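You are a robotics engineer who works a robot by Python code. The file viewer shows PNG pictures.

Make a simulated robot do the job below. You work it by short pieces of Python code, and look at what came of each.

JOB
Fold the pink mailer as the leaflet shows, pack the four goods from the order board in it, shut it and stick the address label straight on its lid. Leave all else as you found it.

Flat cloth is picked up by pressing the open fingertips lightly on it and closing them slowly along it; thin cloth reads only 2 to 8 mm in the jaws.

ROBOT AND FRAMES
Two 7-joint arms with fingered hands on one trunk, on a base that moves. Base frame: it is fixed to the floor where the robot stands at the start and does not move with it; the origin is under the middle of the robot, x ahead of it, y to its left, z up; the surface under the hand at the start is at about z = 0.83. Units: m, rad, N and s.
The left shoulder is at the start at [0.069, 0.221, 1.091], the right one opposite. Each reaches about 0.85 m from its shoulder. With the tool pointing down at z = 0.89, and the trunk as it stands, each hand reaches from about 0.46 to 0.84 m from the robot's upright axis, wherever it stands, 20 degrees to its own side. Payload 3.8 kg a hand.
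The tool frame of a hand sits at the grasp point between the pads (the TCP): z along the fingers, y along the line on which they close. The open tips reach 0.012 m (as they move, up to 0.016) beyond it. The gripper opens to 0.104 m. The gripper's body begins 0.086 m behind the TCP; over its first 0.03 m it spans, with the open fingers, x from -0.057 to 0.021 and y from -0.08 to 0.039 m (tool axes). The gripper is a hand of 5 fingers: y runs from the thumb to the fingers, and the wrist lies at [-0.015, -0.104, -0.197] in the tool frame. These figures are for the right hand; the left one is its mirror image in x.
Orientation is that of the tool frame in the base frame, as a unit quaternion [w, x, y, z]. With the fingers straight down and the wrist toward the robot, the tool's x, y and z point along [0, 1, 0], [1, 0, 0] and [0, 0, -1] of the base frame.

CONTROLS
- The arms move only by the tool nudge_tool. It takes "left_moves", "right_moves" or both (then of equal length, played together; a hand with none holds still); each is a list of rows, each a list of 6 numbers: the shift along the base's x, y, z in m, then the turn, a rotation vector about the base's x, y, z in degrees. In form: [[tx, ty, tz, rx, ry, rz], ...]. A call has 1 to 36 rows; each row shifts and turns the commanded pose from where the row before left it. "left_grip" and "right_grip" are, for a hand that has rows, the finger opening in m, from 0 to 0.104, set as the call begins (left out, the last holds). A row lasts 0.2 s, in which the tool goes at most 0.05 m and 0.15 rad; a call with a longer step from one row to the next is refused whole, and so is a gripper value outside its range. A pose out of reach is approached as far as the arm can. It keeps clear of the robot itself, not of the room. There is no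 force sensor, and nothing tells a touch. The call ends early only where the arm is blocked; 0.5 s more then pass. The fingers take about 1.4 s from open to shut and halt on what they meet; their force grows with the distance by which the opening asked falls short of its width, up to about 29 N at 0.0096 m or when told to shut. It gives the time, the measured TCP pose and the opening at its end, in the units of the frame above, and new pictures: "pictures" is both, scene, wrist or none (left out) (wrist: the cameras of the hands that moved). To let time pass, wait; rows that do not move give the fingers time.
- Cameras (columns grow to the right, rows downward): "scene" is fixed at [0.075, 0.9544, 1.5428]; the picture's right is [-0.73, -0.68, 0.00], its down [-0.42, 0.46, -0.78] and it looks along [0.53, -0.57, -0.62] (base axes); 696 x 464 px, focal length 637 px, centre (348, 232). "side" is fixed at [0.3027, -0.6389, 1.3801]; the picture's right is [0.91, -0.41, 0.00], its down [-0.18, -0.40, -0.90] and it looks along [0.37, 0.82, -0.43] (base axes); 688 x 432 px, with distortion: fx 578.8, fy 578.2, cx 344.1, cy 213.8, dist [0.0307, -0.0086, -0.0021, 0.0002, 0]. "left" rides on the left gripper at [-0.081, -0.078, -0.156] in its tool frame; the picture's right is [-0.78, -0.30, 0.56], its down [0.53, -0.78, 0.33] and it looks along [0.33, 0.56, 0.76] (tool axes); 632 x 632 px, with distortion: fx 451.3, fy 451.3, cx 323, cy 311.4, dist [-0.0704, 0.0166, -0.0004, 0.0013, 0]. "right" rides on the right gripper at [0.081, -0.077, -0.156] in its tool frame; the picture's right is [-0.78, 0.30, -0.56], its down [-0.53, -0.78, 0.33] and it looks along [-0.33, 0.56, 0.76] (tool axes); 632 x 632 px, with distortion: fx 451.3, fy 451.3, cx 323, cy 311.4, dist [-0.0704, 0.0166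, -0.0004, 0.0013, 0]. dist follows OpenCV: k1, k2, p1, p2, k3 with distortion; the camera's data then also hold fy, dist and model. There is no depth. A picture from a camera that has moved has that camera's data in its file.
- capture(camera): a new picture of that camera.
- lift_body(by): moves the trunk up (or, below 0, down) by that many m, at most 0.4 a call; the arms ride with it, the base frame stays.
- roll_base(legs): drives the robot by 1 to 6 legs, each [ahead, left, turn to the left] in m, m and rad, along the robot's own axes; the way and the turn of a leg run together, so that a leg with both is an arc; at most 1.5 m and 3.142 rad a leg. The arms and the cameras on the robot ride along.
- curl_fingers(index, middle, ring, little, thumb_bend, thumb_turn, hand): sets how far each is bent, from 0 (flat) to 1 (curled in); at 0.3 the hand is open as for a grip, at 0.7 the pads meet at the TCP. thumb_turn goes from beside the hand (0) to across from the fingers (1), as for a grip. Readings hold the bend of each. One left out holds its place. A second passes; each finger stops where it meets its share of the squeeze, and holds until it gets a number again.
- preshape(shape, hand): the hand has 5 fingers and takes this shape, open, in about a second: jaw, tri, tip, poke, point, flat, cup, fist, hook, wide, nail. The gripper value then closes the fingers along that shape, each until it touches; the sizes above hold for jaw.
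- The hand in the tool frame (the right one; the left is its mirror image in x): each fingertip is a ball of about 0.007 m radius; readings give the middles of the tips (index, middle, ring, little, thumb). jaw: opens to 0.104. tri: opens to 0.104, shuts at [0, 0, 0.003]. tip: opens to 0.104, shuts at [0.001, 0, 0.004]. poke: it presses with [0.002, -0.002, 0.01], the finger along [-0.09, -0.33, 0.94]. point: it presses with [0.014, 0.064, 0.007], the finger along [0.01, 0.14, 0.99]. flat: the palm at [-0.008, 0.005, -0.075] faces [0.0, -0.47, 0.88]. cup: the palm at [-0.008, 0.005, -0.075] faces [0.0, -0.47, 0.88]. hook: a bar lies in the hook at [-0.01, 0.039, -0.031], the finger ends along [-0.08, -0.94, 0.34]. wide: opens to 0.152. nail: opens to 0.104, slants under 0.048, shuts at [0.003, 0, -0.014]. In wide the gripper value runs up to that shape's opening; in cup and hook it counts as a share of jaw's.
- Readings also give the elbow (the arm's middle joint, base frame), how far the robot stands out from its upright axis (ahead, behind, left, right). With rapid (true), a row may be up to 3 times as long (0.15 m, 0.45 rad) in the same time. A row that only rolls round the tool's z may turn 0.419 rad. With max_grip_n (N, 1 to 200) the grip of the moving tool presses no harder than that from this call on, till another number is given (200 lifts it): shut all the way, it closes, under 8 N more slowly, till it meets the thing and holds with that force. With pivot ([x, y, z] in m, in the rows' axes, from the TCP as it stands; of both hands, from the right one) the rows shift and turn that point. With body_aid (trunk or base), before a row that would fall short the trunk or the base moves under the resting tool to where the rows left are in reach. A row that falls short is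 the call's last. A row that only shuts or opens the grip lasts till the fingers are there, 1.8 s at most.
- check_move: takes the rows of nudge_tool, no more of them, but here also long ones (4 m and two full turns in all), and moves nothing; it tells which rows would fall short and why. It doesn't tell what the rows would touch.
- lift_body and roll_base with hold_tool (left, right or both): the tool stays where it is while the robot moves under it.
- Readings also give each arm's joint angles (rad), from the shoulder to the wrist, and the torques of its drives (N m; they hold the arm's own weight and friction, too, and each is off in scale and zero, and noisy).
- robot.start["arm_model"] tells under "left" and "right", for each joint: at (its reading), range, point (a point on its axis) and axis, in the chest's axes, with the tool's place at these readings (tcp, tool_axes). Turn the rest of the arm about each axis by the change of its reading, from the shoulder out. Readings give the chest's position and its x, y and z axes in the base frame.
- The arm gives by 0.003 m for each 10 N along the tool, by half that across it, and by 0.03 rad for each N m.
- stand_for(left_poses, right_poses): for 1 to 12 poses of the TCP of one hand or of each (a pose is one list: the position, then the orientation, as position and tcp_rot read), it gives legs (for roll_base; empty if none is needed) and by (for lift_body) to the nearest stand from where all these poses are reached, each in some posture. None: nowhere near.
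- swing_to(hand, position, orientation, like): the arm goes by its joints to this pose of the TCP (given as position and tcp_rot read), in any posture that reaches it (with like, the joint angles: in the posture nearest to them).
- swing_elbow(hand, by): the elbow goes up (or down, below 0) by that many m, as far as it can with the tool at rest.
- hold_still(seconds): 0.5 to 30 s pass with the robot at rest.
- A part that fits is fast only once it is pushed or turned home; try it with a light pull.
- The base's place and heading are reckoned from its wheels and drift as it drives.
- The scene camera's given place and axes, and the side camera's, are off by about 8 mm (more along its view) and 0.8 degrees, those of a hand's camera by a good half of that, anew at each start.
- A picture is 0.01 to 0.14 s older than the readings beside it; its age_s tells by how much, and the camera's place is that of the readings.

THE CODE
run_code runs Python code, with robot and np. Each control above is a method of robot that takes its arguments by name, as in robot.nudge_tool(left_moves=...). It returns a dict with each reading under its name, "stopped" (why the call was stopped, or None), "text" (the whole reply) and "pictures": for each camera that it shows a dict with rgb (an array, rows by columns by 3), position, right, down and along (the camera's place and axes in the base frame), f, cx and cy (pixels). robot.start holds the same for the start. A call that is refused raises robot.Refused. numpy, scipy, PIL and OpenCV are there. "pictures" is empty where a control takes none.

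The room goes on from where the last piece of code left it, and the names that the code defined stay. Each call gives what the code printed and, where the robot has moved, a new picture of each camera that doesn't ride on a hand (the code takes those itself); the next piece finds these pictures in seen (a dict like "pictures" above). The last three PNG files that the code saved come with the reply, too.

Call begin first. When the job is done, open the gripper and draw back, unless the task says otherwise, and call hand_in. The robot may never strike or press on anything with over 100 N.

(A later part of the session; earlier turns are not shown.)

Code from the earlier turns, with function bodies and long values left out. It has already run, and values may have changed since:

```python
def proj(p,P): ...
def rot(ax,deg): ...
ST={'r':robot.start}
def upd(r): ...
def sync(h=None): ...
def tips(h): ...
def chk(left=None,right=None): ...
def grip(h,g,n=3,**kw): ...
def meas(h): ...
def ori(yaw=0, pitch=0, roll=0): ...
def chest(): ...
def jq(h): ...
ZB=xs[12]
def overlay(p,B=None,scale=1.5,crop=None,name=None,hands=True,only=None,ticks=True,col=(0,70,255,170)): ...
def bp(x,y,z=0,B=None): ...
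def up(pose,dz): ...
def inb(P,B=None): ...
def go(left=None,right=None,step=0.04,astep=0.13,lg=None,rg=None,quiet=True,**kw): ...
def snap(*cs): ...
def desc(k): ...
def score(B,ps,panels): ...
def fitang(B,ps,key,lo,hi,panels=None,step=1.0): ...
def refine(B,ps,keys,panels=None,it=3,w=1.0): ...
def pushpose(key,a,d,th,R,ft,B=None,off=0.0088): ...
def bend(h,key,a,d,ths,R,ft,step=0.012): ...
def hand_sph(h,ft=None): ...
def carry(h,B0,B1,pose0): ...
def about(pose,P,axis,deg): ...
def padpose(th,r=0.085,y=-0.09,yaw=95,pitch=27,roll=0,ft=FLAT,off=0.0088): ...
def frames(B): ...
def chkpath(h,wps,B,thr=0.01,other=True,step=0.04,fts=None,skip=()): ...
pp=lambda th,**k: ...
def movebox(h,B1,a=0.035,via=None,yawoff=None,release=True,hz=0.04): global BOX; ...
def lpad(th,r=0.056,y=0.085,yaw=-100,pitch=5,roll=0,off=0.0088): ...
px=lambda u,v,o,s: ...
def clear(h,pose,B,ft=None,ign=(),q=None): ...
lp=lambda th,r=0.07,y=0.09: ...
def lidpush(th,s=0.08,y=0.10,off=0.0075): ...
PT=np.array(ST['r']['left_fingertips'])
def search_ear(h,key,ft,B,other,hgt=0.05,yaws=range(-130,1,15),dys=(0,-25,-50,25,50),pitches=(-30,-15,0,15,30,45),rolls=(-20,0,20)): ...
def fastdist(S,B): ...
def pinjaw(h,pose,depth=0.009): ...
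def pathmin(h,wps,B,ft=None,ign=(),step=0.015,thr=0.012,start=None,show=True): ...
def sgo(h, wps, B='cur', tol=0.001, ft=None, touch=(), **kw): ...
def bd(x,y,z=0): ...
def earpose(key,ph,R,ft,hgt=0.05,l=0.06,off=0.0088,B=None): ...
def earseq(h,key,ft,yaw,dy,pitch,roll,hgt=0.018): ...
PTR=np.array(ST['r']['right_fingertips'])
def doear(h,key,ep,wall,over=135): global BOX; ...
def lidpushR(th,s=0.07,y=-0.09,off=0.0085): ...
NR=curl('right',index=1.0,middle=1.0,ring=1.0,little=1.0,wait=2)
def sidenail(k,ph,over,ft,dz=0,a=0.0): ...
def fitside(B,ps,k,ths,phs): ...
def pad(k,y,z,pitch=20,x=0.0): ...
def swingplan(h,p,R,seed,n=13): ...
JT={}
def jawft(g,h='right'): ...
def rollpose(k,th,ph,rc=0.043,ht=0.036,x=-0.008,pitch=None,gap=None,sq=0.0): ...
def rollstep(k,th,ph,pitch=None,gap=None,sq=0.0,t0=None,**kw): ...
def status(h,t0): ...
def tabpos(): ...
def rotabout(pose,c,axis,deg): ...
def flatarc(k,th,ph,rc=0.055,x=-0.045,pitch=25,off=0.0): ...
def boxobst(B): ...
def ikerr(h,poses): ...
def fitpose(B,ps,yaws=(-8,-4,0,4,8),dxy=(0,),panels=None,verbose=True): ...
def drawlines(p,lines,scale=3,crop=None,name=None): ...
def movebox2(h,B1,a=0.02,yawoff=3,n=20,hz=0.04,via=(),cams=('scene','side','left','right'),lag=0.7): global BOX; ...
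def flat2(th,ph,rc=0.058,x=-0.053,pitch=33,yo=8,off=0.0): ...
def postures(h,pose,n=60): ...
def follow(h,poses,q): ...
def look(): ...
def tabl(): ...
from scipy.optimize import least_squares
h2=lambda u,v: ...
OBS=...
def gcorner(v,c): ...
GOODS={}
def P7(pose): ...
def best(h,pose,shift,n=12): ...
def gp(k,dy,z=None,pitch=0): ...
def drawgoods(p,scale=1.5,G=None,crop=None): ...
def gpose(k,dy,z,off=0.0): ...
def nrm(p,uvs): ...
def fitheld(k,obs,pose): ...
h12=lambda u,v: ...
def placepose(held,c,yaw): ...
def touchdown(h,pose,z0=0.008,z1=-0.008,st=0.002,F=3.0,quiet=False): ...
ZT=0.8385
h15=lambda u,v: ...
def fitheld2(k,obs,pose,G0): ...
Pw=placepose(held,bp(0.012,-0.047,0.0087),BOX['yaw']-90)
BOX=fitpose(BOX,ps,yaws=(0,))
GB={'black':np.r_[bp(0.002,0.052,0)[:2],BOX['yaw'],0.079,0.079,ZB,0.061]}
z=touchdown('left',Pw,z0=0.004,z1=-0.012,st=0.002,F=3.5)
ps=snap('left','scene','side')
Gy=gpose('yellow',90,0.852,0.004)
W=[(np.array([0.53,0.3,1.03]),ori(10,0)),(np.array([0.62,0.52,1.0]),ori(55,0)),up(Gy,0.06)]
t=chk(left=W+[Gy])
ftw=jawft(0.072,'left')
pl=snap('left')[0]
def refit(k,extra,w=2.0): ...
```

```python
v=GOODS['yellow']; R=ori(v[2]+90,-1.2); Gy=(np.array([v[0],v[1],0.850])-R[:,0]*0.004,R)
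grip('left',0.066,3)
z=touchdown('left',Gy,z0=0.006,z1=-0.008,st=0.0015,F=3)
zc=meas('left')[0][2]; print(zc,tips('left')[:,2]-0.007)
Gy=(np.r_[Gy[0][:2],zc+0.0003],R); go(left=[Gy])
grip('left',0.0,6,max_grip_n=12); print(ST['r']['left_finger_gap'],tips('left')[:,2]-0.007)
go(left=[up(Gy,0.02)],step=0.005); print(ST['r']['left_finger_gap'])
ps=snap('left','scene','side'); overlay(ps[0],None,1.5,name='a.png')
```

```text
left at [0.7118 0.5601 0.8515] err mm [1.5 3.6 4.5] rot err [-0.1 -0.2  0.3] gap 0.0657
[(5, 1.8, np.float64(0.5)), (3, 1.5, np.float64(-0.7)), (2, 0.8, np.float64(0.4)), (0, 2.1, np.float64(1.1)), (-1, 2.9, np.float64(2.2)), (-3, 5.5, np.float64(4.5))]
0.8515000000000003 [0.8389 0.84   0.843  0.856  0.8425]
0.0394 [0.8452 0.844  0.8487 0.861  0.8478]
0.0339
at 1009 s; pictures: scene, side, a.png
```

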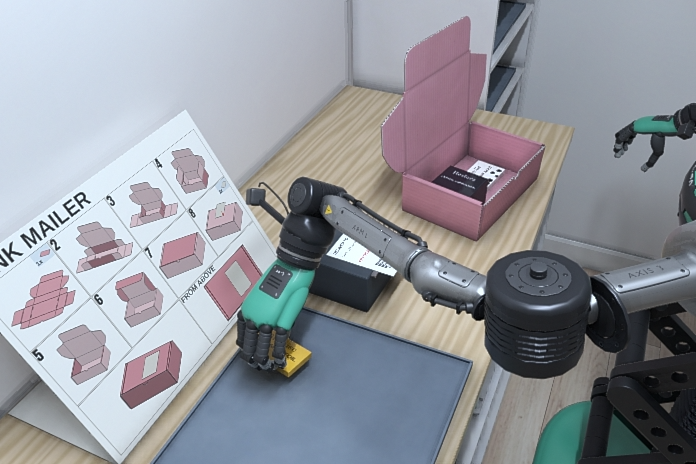

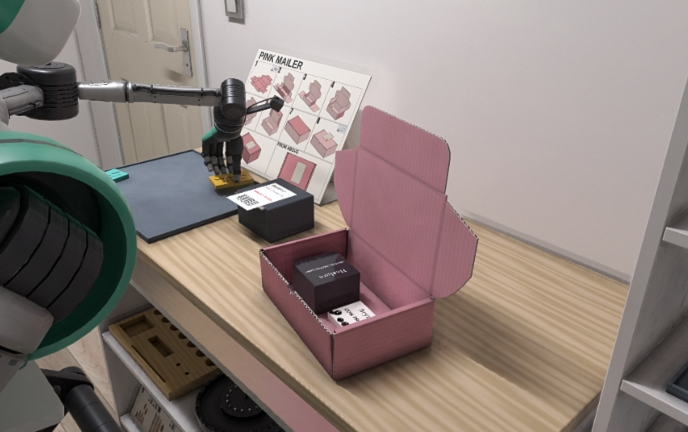

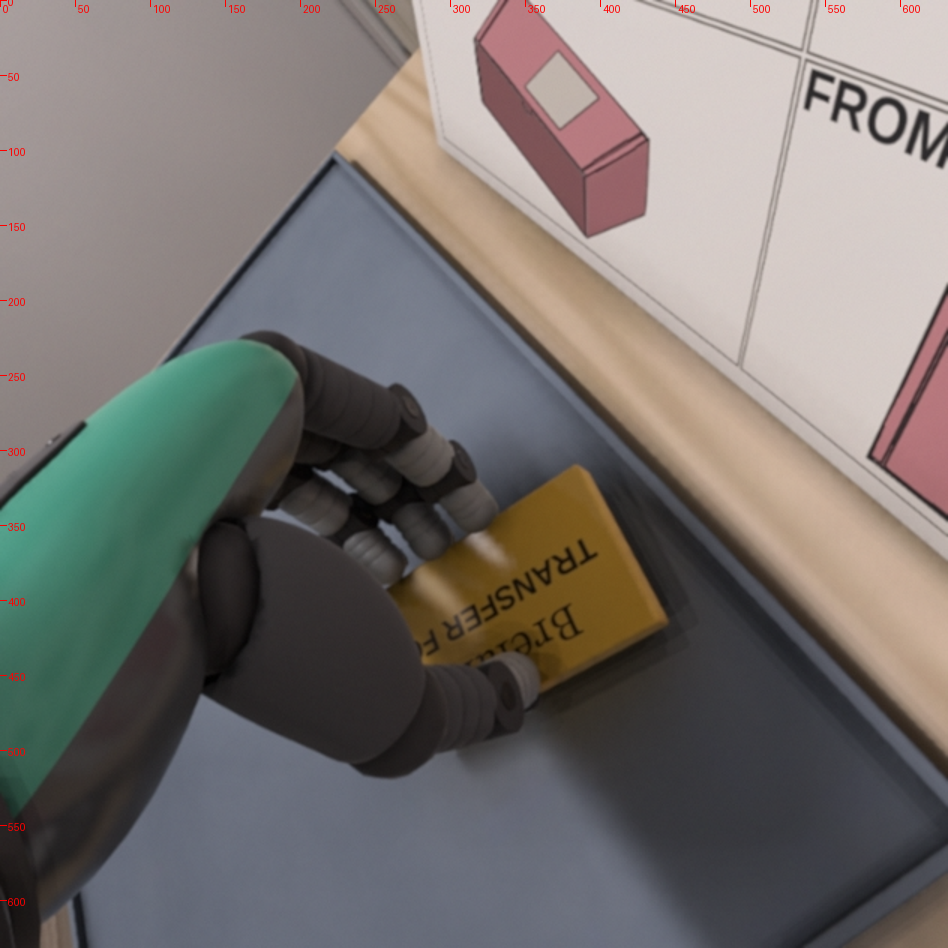

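```python
go(left=[up(Gy,0.005)],step=0.01); print(ST['r']['left_finger_gap'],tips('left')[:,2]-0.007)
grip('left',0.07,4,max_grip_n=200)
go(left=[up(Gy,0.05)],step=0.015)
pl=snap('left')[0]; drawgoods(pl,1.5,{k:GOODS[k] for k in('yellow',)}).save('a.png')
print({k:np.round(JT[k],4).tolist() for k in sorted(JT)}); print(NR)
```

```text
0.0342 [0.8466 0.8463 0.8507 0.8631 0.8486]
{0.01: [[0.0063, 0.012, 0.0044], [-0.0105, 0.0122, 0.0048], [-0.0266, 0.0134, -0.0004], [-0.0419, 0.0143, -0.0121], [0.0005, -0.0131, 0.0034]], 0.02: [[0.0058, 0.0174, 0.0044], [-0.0114, 0.0166, 0.0043], [-0.0263, 0.018, -0.0003], [-0.0432, 0.0199, -0.0122], [0.0003, -0.0183, 0.0024]], 0.04: [[0.0055, 0.027, 0.0042], [-0.0106, 0.0266, 0.0041], [-0.027, 0.0284, 0.0001], [-0.0431, 0.0306, -0.0119], [0.0002, -0.0278, 0.0028]], 0.06: [[0.0065, 0.0371, 0.0043], [-0.0112, 0.0366, 0.003], [-0.0269, 0.0376, 0.0003], [-0.0432, 0.0401, -0.012], [-0.0007, -0.038, 0.0031]], 0.08: [[0.0062, 0.0471, 0.0047], [-0.0104, 0.0478, 0.0047], [-0.0265, 0.048, 0.0004], [-0.0433, 0.0495, -0.0146], [0.0002, -0.0478, 0.0021]], 0.1: [[0.0061, 0.0571, 0.0031], [-0.0114, 0.0589, 0.0037], [-0.0275, 0.0578, -0.0002], [-0.0422, 0.056, -0.0185], [0.0003, -0.0582, 0.002]]}
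[[ 0.0058 -0.0062 -0.058 ]
 [-0.0101 -0.0074 -0.0569]
 [-0.0247 -0.0101 -0.0622]
 [-0.0364 -0.0093 -0.0675]
 [ 0.0009 -0.0283 -0.0149]]
at 1013 s; pictures: scene, side, a.png
```

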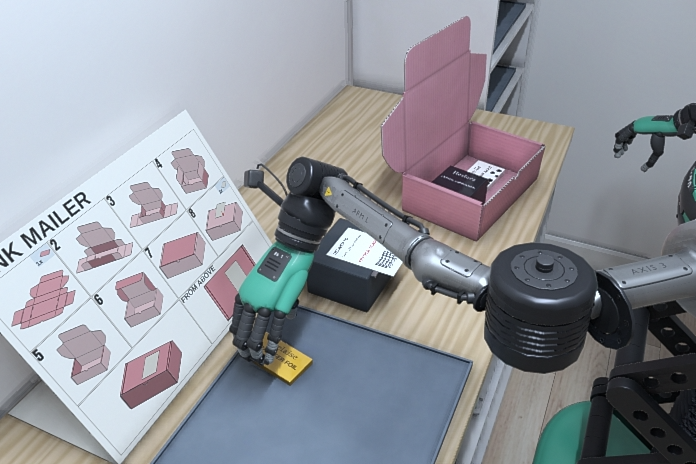

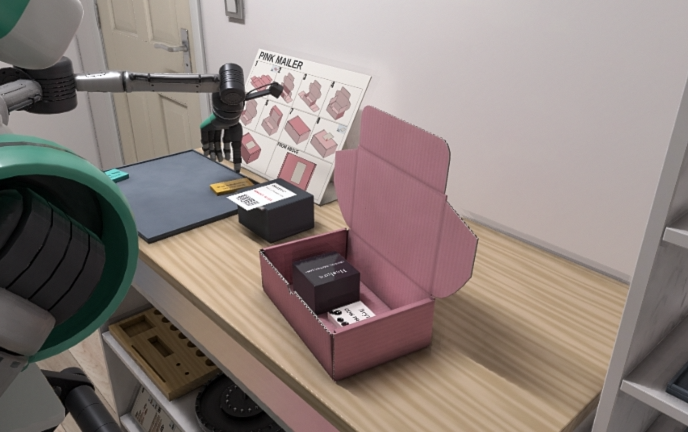

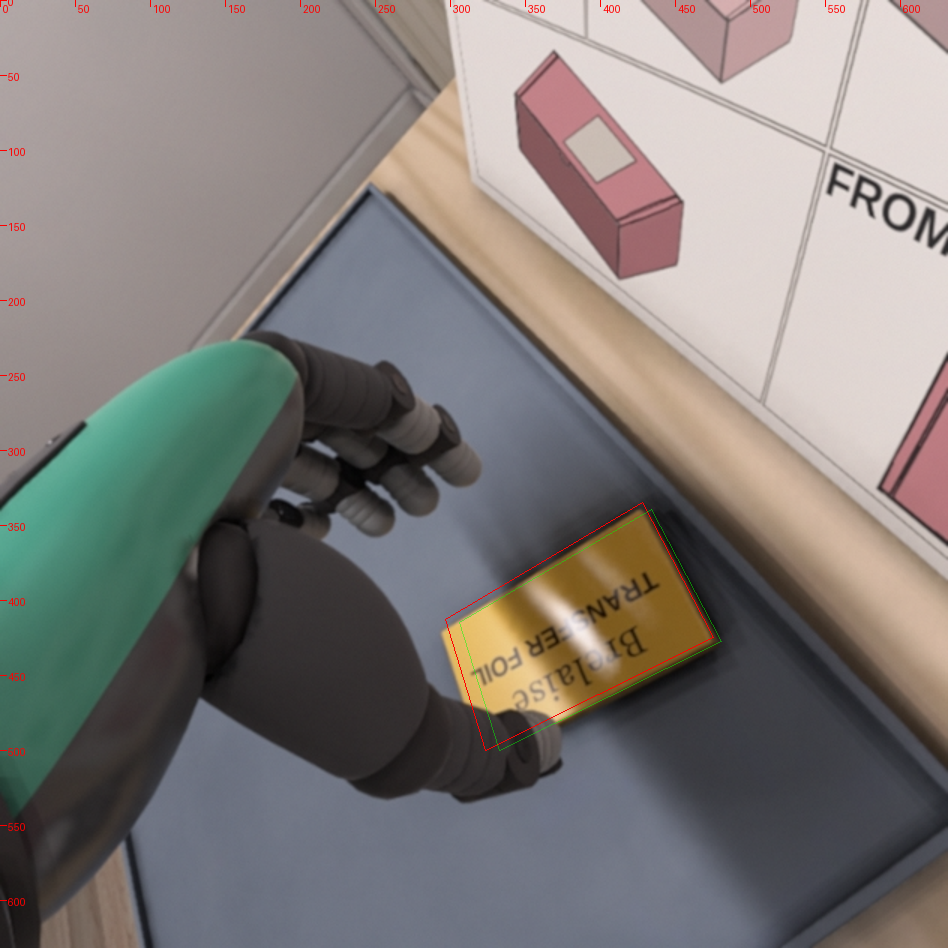

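```python
def replace(k,p,pts):
    v=GOODS[k].copy()
    r=least_squares(lambda u:np.concatenate([proj(p,gcorner(np.r_[u,v[3:]],c)[None])[0]-uv for uv,c in pts]),v[:3],x_scale=[.01,.01,5]); v[:3]=r.x; GOODS[k]=v; print(k,np.round(v,4),np.sqrt(np.mean(r.fun**2)))
GOODS['yellow'][6]=0.008
replace('yellow',pl,[(h15(441,631),(-1,1,1)),(h15(639,510),(1,1,1)),(h15(711,640),(1,-1,1))])
v=GOODS['yellow']; R=ori(v[2]+90,2.0); Gy=(np.array([v[0],v[1],0.850])-R[:,0]*0.003-R[:,1]*0.001,R)
grip('left',0.064,3)
z=touchdown('left',Gy,z0=0.006,z1=-0.008,st=0.0015,F=5)
print(meas('left')[0],tips('left')[:,2]-0.007)
grip('left',0.0,8,max_grip_n=6); print(ST['r']['left_finger_gap'],tips('left')[:,2]-0.007, meas('left')[0])
pl=snap('left')[0]; overlay(pl,None,3,crop=(200,250,500,520),name='a.png')
```

```text
yellow [  0.7038   0.5562 -11.3864   0.0885   0.051    0.8385   0.008 ] 1.0857586090985434
left at [0.7086 0.5572 0.8516] err mm [2.1 2.5 4.6] rot err [-0.7 -0.1  0.1] gap 0.0649
left at [0.7086 0.5574 0.8514] err mm [2.1 2.7 5.9] rot err [-0.8 -0.2  0.1] gap 0.0651
[(5, -1.3, np.float64(0.7)), (3, -0.0, np.float64(0.0)), (2, -0.2, np.float64(-0.3)), (0, -1.3, np.float64(1.9)), (-1, 2.7, np.float64(3.3)), (-3, 3.3, np.float64(4.6)), (-4, 5.3, np.float64(5.9))]
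[0.7086 0.5574 0.8514] [0.841  0.8411 0.8438 0.8572 0.8409]
0.0413 [0.8401 0.84   0.8436 0.8545 0.8393] [0.7074 0.5559 0.8503]
at 1022 s; pictures: scene, side, a.png
```

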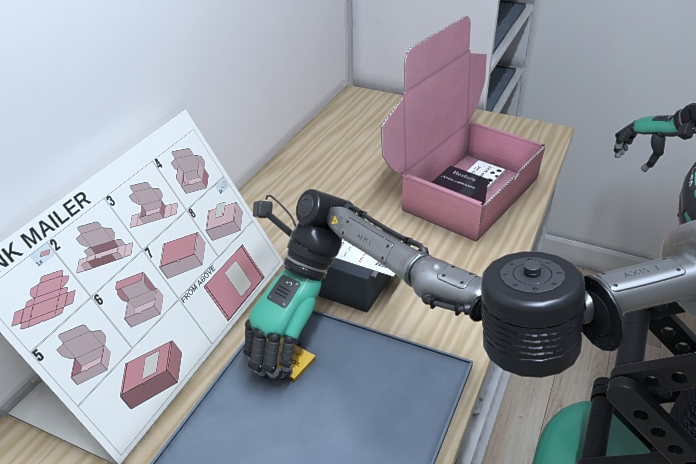

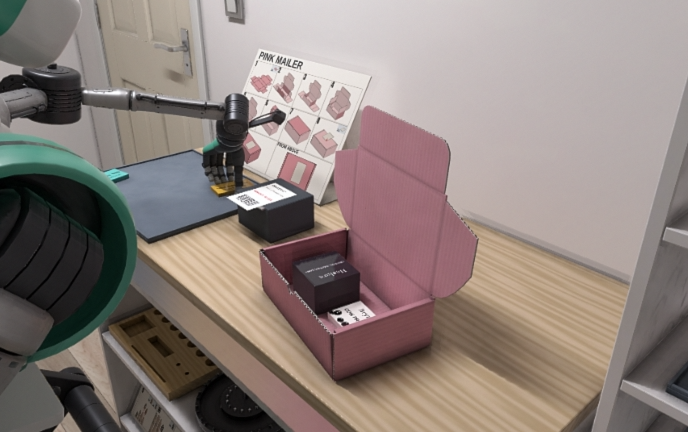

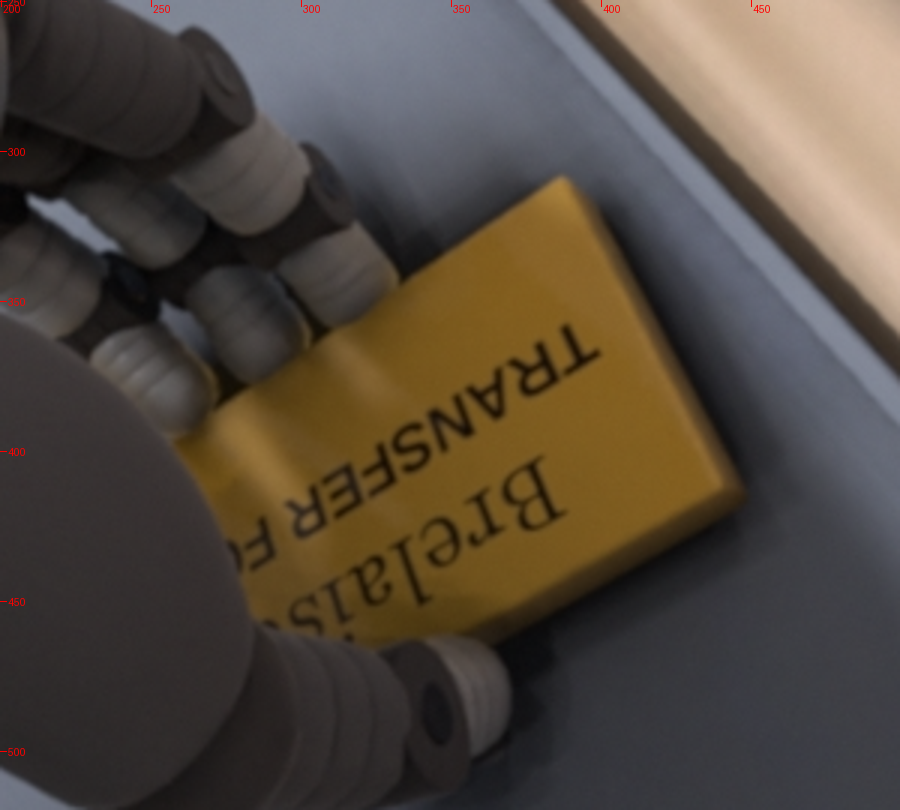

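```python
def tipgap(h):
    T=tips(h); p,R=meas(h); L=(T-p)@R; return round(float(L[:2,1].mean()-L[4,1]-0.014),4)
print(tipgap('left'))
go(left=[up(Gy,0.015)],step=0.004); print(ST['r']['left_finger_gap'],tipgap('left'))
r=upd(robot.hold_still(seconds=2)); print(ST['r']['left_finger_gap'],tipgap('left'))
ps=snap('left','scene','side'); overlay(ps[0],None,3,crop=(200,250,500,520),name='a.png'); overlay(ps[2],None,6,crop=(180,140,290,220),name='b.png')
```

```text
0.0485
0.0407 0.0459
0.0412 0.0454
at 1025 s; pictures: scene, side, a.png, b.png
```

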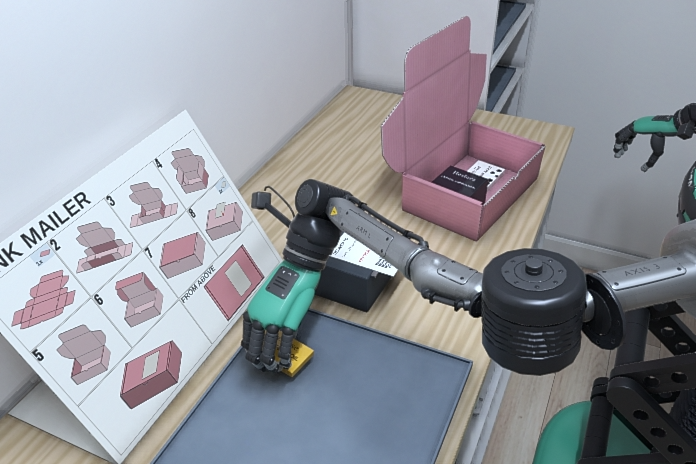

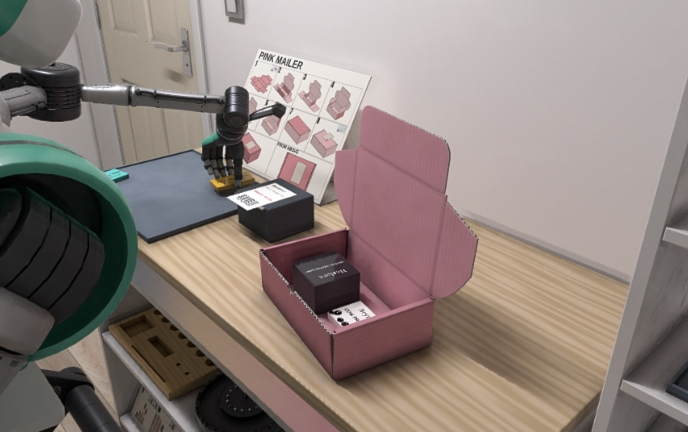

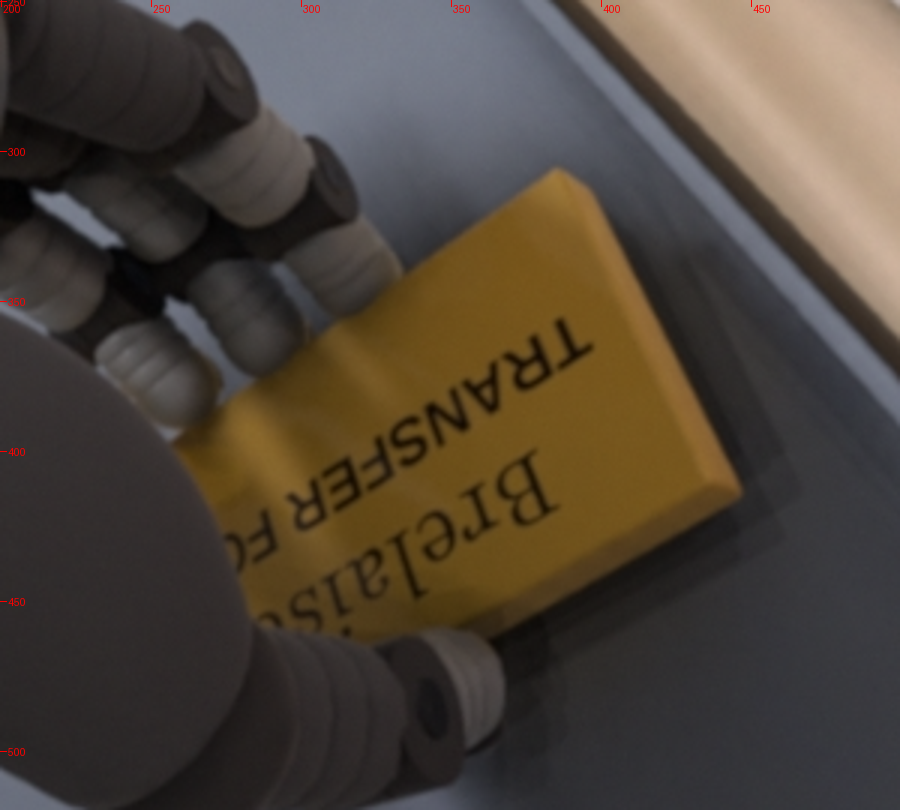

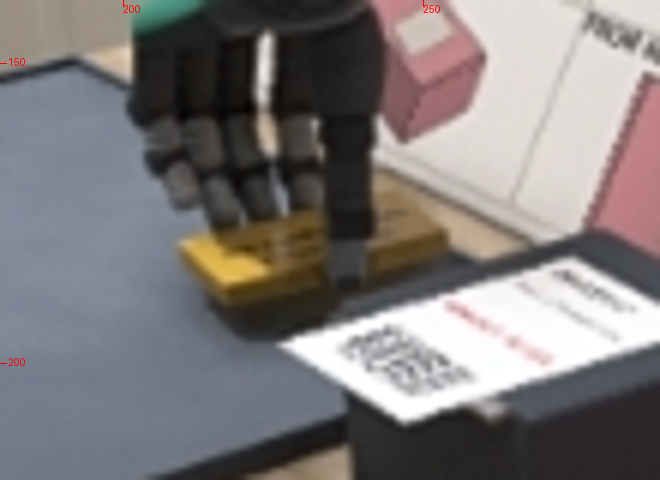

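```python
v=GOODS['yellow']; G0=(np.array([0.7074,0.5559,0.8503]),Gy[1])
held=(G0[1].T@(np.array([v[0],v[1],ZT+0.005])-G0[0]),G0[1].T@rot('z',v[2]))
Py=placepose(held,bp(0.009,-0.047,0.0173+0.004),BOX['yaw']-90)
ft=(tips('left')-meas('left')[0])@meas('left')[1]
W=[up(Gy,0.13),(np.array([0.6,0.48,1.0]),ori(45,2)),(np.array([0.54,0.28,1.0]),ori(5,2)),up(Py,0.13)]
t=chk(left=W+[Py]); print(t); pathmin('left',W+[Py],BOX,ft,thr=0.02); print(inb(Py[0]))
assert 'every' in t
sgo('left',W,ft=ft,step=0.015,astep=0.07); print(ST['r']['left_finger_gap'],tipgap('left'))
ps=snap('left'); drawgoods(ps[0],1.5,GB).save('a.png')
```

```text
every row is in reach
left fingertips at the last pose, as now bent (base frame): [[0.646, 0.004, 0.861], [0.644, 0.022, 0.862], [0.642, 0.038, 0.865], [0.637, 0.052, 0.877], [0.586, 0.006, 0.86]]
left 61 steps; {'base': '17 thumbtip @60', 'back': '19 middle @60', 'table': '19 thumbtip @60'}
[ 0.0094 -0.0506  0.0281]
0.0411 0.0462
at 1037 s; pictures: scene, side, a.png
```

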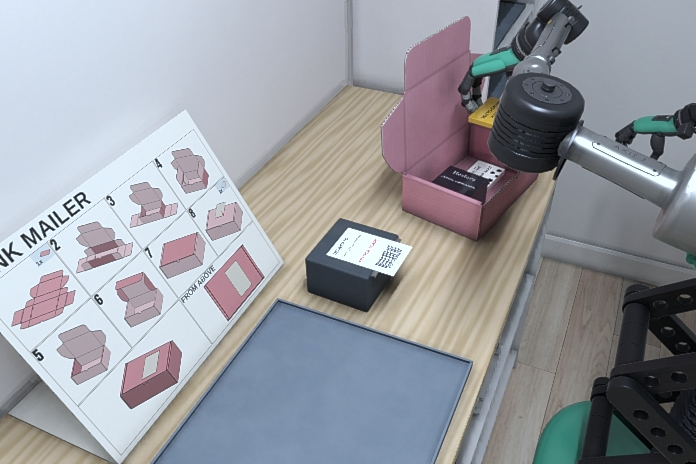

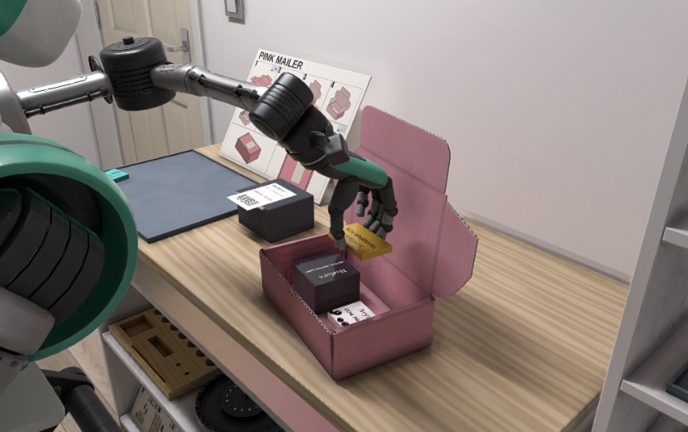

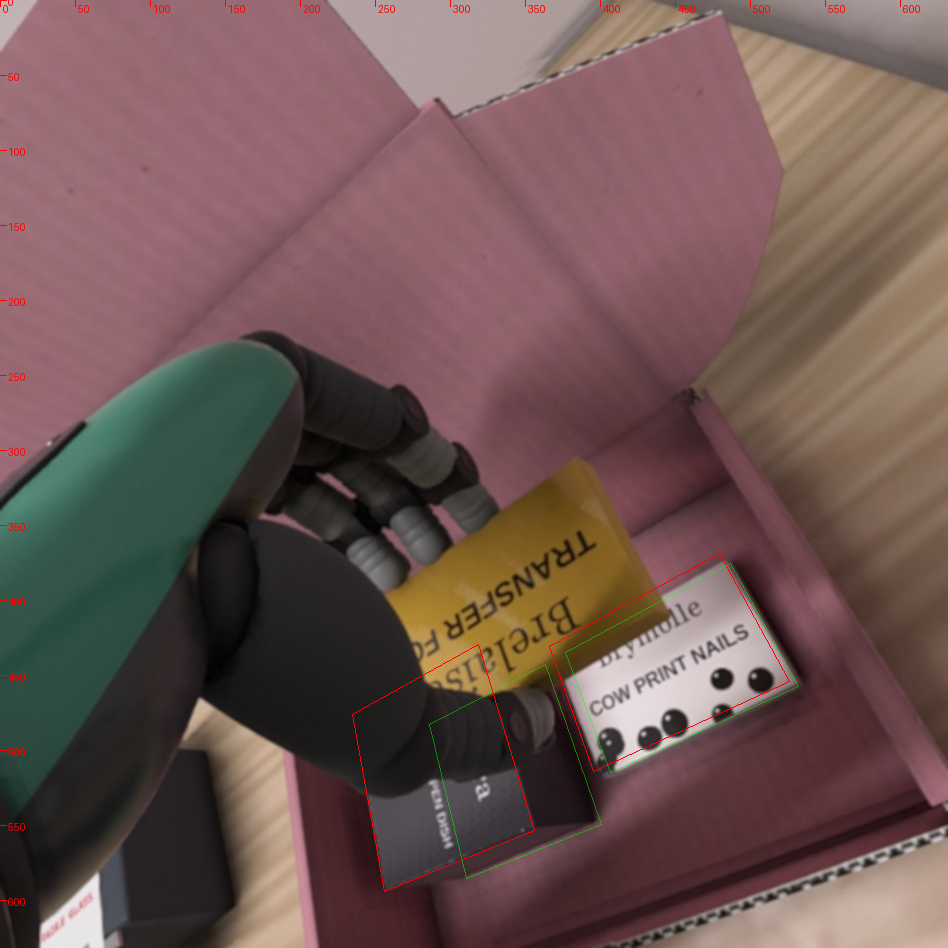

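```python
go(left=[up(Py,0.03)],step=0.015)
z=touchdown('left',Py,z0=0.006,z1=-0.010,st=0.002,F=3.0)
go(left=[up(Py,z+0.002)])
grip('left',0.062,4,max_grip_n=200)
go(left=[up(Py,0.03)],step=0.01); go(left=[up(Py,0.13)],step=0.025)
pa=snap('left')[0]; drawgoods(pa,1.2,GB).save('a.png')
Gt=gpose('teal',90,0.850,0.003)
W=[(np.array([0.53,0.3,1.03]),ori(10,0)),(np.array([0.55,0.62,1.0]),ori(55,0)),up(Gt,0.06)]
t=chk(left=W+[Gt]); print(t); ftw=jawft(0.072,'left'); pathmin('left',W+[Gt],BOX,ftw,thr=0.03)
assert 'every' in t
sgo('left',W,ft=ftw,lg=0.072)
pl=snap('left')[0]; drawgoods(pl,1.5,{k:GOODS[k] for k in('teal',)}).save('b.png'); print(jq('left'))
```

```text
left at [ 0.5715 -0.0202  0.8591] err mm [0.  3.4 3.8] rot err [-0.   0.2  0.3] gap 0.0414
[(4, -0.2, np.float64(0.7)), (2, -1.1, np.float64(1.6)), (0, -0.5, np.float64(2.7)), (-2, -1.8, np.float64(0.9)), (-4, -0.4, np.float64(2.4)), (-6, 0.6, np.float64(2.2)), (-8, 4.0, np.float64(3.8))]
every row is in reach
left fingertips at the last pose, as now bent (base frame): [[0.303, 0.799, 0.847], [0.288, 0.791, 0.847], [0.274, 0.783, 0.851], [0.26, 0.777, 0.863], [0.337, 0.729, 0.848]]
left 61 steps; {'lid': '24 middle @0', 'table': '5 indextip @60'}
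[ 1.574  1.524 -1.463  1.63   0.949 -1.723  1.864]
at 1053 s; pictures: scene, side, a.png, b.png
```

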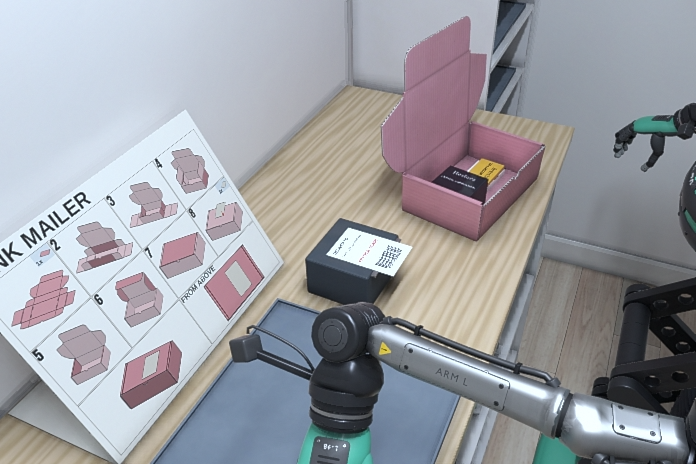

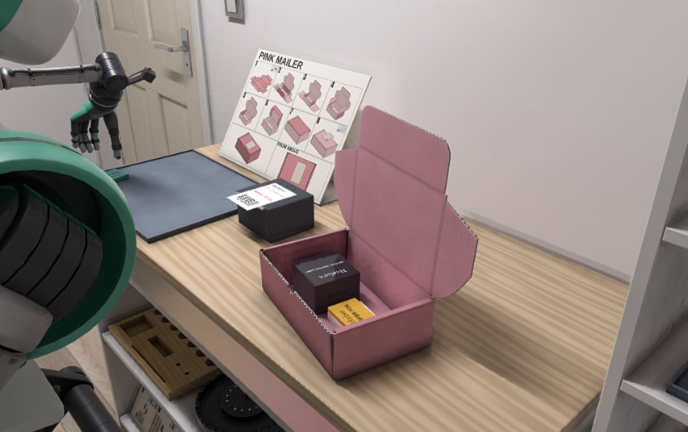

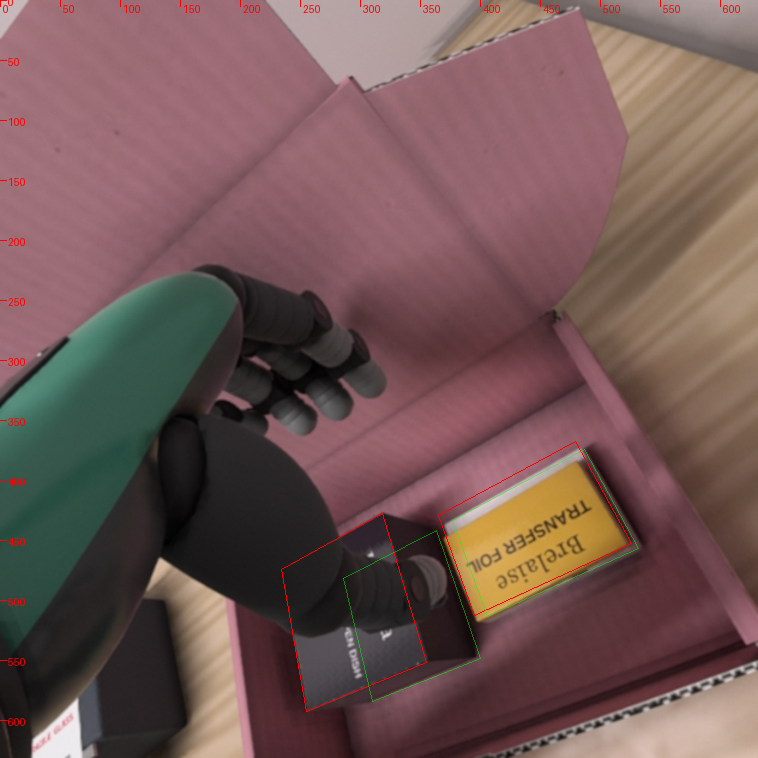

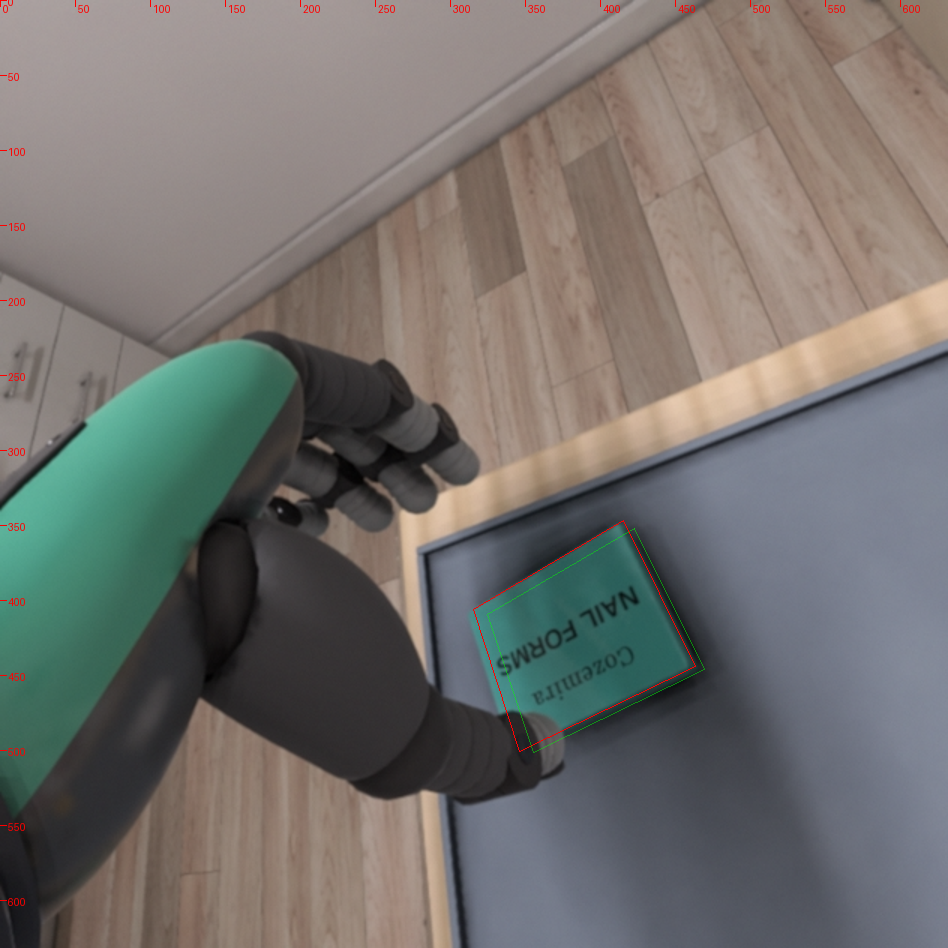

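```python
refit('teal',[(pl,h15(470,612),(-1,1,1)),(pl,h15(618,524),(1,1,1)),(pl,h15(689,668),(1,-1,1)),(pl,h15(702,668),(1,-1,0)),(pl,h15(630,530),(1,1,0))])
v=GOODS['teal']; R=ori(v[2]+90,2.0); Gt=(np.array([v[0],v[1],0.850])-R[:,0]*0.005-R[:,1]*0.002,R)
grip('left',0.068,3)
z=touchdown('left',Gt,z0=0.008,z1=-0.008,st=0.0015,F=4)
print(meas('left')[0],tips('left')[:,2]-0.007)
assert tips('left')[:2,2].max()-0.007<0.843
grip('left',0.0,8,max_grip_n=7); print(ST['r']['left_finger_gap'],tipgap('left'),tips('left')[:,2]-0.007, meas('left')[0]); G0=meas('left')
go(left=[up(Gt,0.015)],step=0.004); r=upd(robot.hold_still(seconds=1.5)); print(ST['r']['left_finger_gap'],tipgap('left'))
pl=snap('left')[0]; overlay(pl,None,3,crop=(200,250,500,520),name='a.png')
```

```text
teal [ 0.5136  0.7879 13.0225  0.0684  0.0555  0.8385  0.0116] rms 1.25
left at [0.5191 0.7904 0.8514] err mm [0.2 3.2 4. ] rot err [-0.1 -0.2  0.1] gap 0.0684
[(7, 1.1, np.float64(0.7)), (5, 1.4, np.float64(1.9)), (4, 1.1, np.float64(0.7)), (2, 1.1, np.float64(2.2)), (1, 1.5, np.float64(0.8)), (-1, 0.5, np.float64(2.6)), (-2, 5.3, np.float64(4.0))]
[0.5191 0.7904 0.8514] [0.8418 0.8418 0.8457 0.8586 0.8399]
0.0474 0.0528 [0.8406 0.8403 0.8442 0.8565 0.8398] [0.519  0.7882 0.8508]
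0.0471 0.0521
at 1064 s; pictures: scene, side, a.png
```

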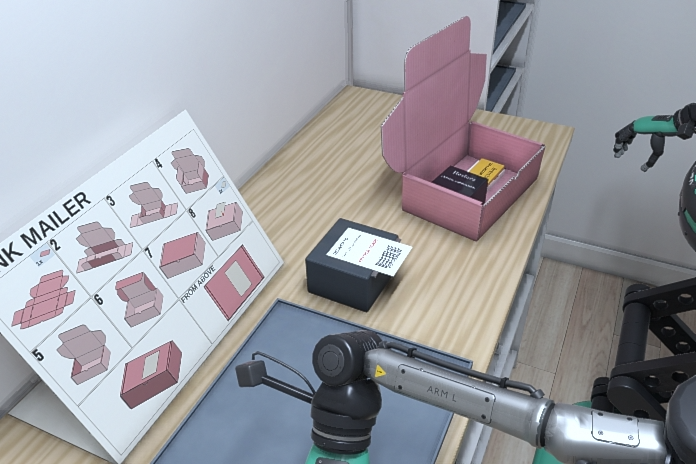

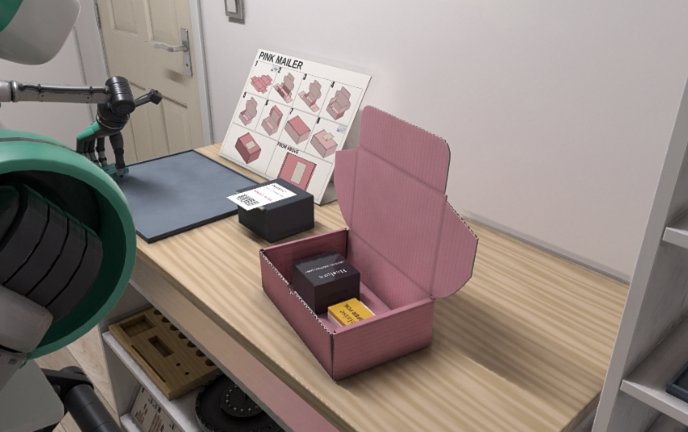

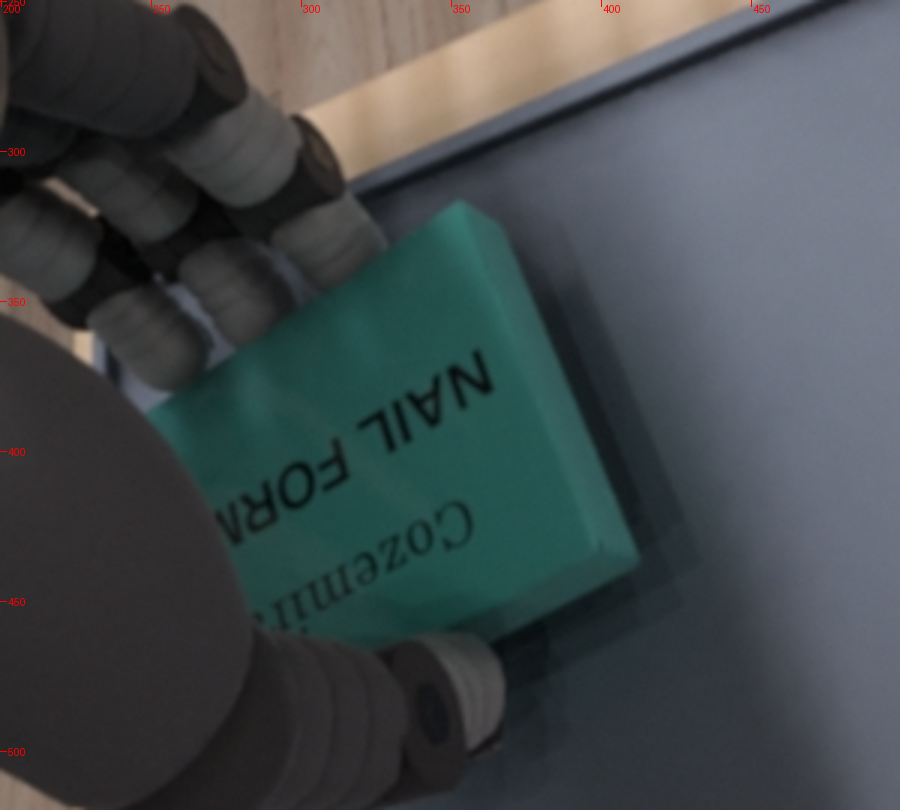

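```python
v=GOODS['teal']
held=(G0[1].T@(np.array([v[0],v[1],ZT+0.0058])-G0[0]),G0[1].T@rot('z',v[2]))
Pt=placepose(held,bp(0.008,-0.047,0.0235+0.0058),BOX['yaw']-90)
ft=(tips('left')-meas('left')[0])@meas('left')[1]
W=[up(Gt,0.1),(np.array([0.56,0.55,1.0]),ori(50,2)),(np.array([0.54,0.28,1.0]),ori(5,2)),up(Pt,0.125)]
t=chk(left=W+[Pt]); print(t); pathmin('left',W+[Pt],BOX,ft,thr=0.02); print(inb(Pt[0]))
assert 'every' in t
sgo('left',W,ft=ft,step=0.018,astep=0.08); print(ST['r']['left_finger_gap'],tipgap('left'))
assert tipgap('left')>0.048
go(left=[up(Pt,0.03)],step=0.015)
z=touchdown('left',Pt,z0=0.006,z1=-0.010,st=0.002,F=3.0)
go(left=[up(Pt,z+0.002)])
grip('left',0.068,4,max_grip_n=200)
go(left=[up(Pt,0.03)],step=0.01); go(left=[up(Pt,0.125)],step=0.025)
pa=snap('left')[0]; drawgoods(pa,1.5,GB).save('a.png')
```

```text
every row is in reach
left fingertips at the last pose, as now bent (base frame): [[0.648, 0.003, 0.869], [0.646, 0.02, 0.869], [0.646, 0.036, 0.873], [0.639, 0.05, 0.885], [0.581, 0.004, 0.868]]
left 72 steps; {}
[ 0.007  -0.0523  0.0358]
0.0476 0.0517
[(4, -0.1, np.float64(0.1)), (2, -0.5, np.float64(1.4)), (0, -0.8, np.float64(2.0)), (-2, -0.3, np.float64(2.6)), (-4, 1.7, np.float64(2.0)), (-6, 3.3, np.float64(3.5))]
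at 1087 s; pictures: scene, side, a.png
```

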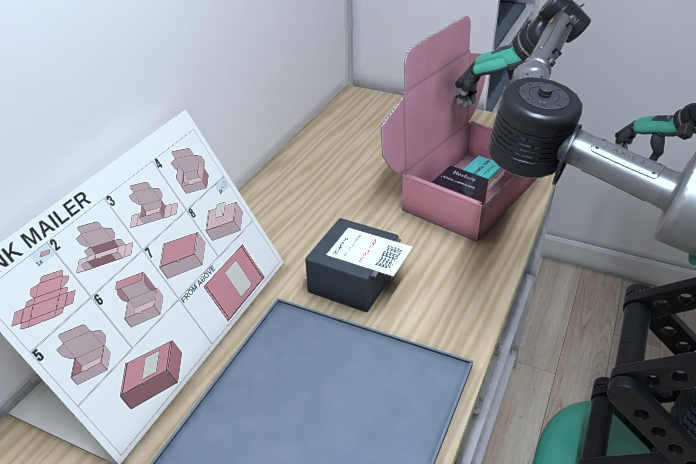

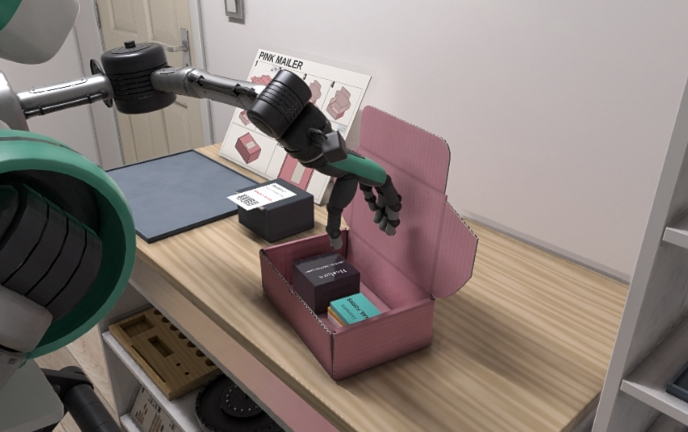

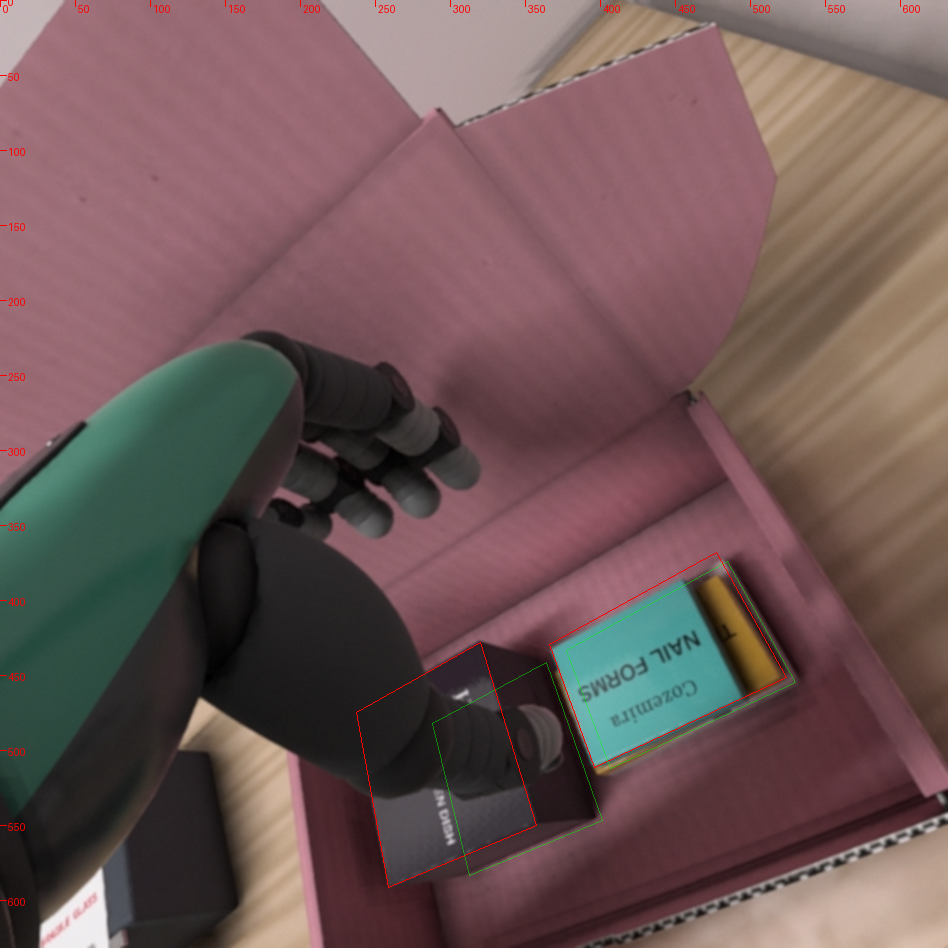

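```python
W=[(np.array([0.53,0.2,1.03]),ori(-15,0)),(np.array([0.52,0.42,1.05]),ori(-25,5))]
print(chk(left=W)); sgo('left',W,ft=jawft(0.068,'left'))
r=upd(robot.roll_base(legs=[[-0.06,-0.14,0.0]])); sync(); print(r['stopped'],r['robot x, y, heading'],chest()[0],meas('left')[0],meas('right')[0],jq('left'),jq('right'))
ps=snap('left','scene','side'); Bl=fitpose(BOX,ps[:1],yaws=(0,)); Bf=fitpose(BOX,ps[1:],yaws=(0,))
overlay(ps[0],BOX,1.2,name='a.png')
print(PT,PTR)
```

```text
every row is in reach
left fingertips at the last pose, as now bent (base frame): [[0.476, 0.403, 1.052], [0.478, 0.42, 1.052], [0.479, 0.437, 1.055], [0.482, 0.451, 1.069], [0.394, 0.419, 1.045]]
None [0.0969, -0.0992, 0.323] [0.0585 0.0426 1.1323] [0.4623 0.2821 1.0502] [ 0.2386 -0.5099  0.7523] [ 1.777  1.571 -1.204  2.337  1.597 -1.173  0.389] [-0.759  0.117  1.045  2.117  1.185 -0.848 -0.525]
pose 0.5733 0.0277 -12.99 [np.float64(15.6)]
pose 0.5741 0.0277 -12.71 [np.float64(60.0)]
[[-0.0144  0.0633 -0.0005]
 [ 0.0107 -0.0066 -0.057 ]
 [ 0.0255 -0.0103 -0.0633]
 [ 0.0364 -0.0096 -0.0673]
 [-0.018   0.0314 -0.0273]] [[ 0.0135  0.0629 -0.0015]
 [-0.0104 -0.007  -0.0572]
 [-0.0246 -0.0099 -0.0627]
 [-0.037  -0.01   -0.0654]
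 [ 0.0183  0.031  -0.0268]]
at 1091 s; pictures: scene, side, a.png
```

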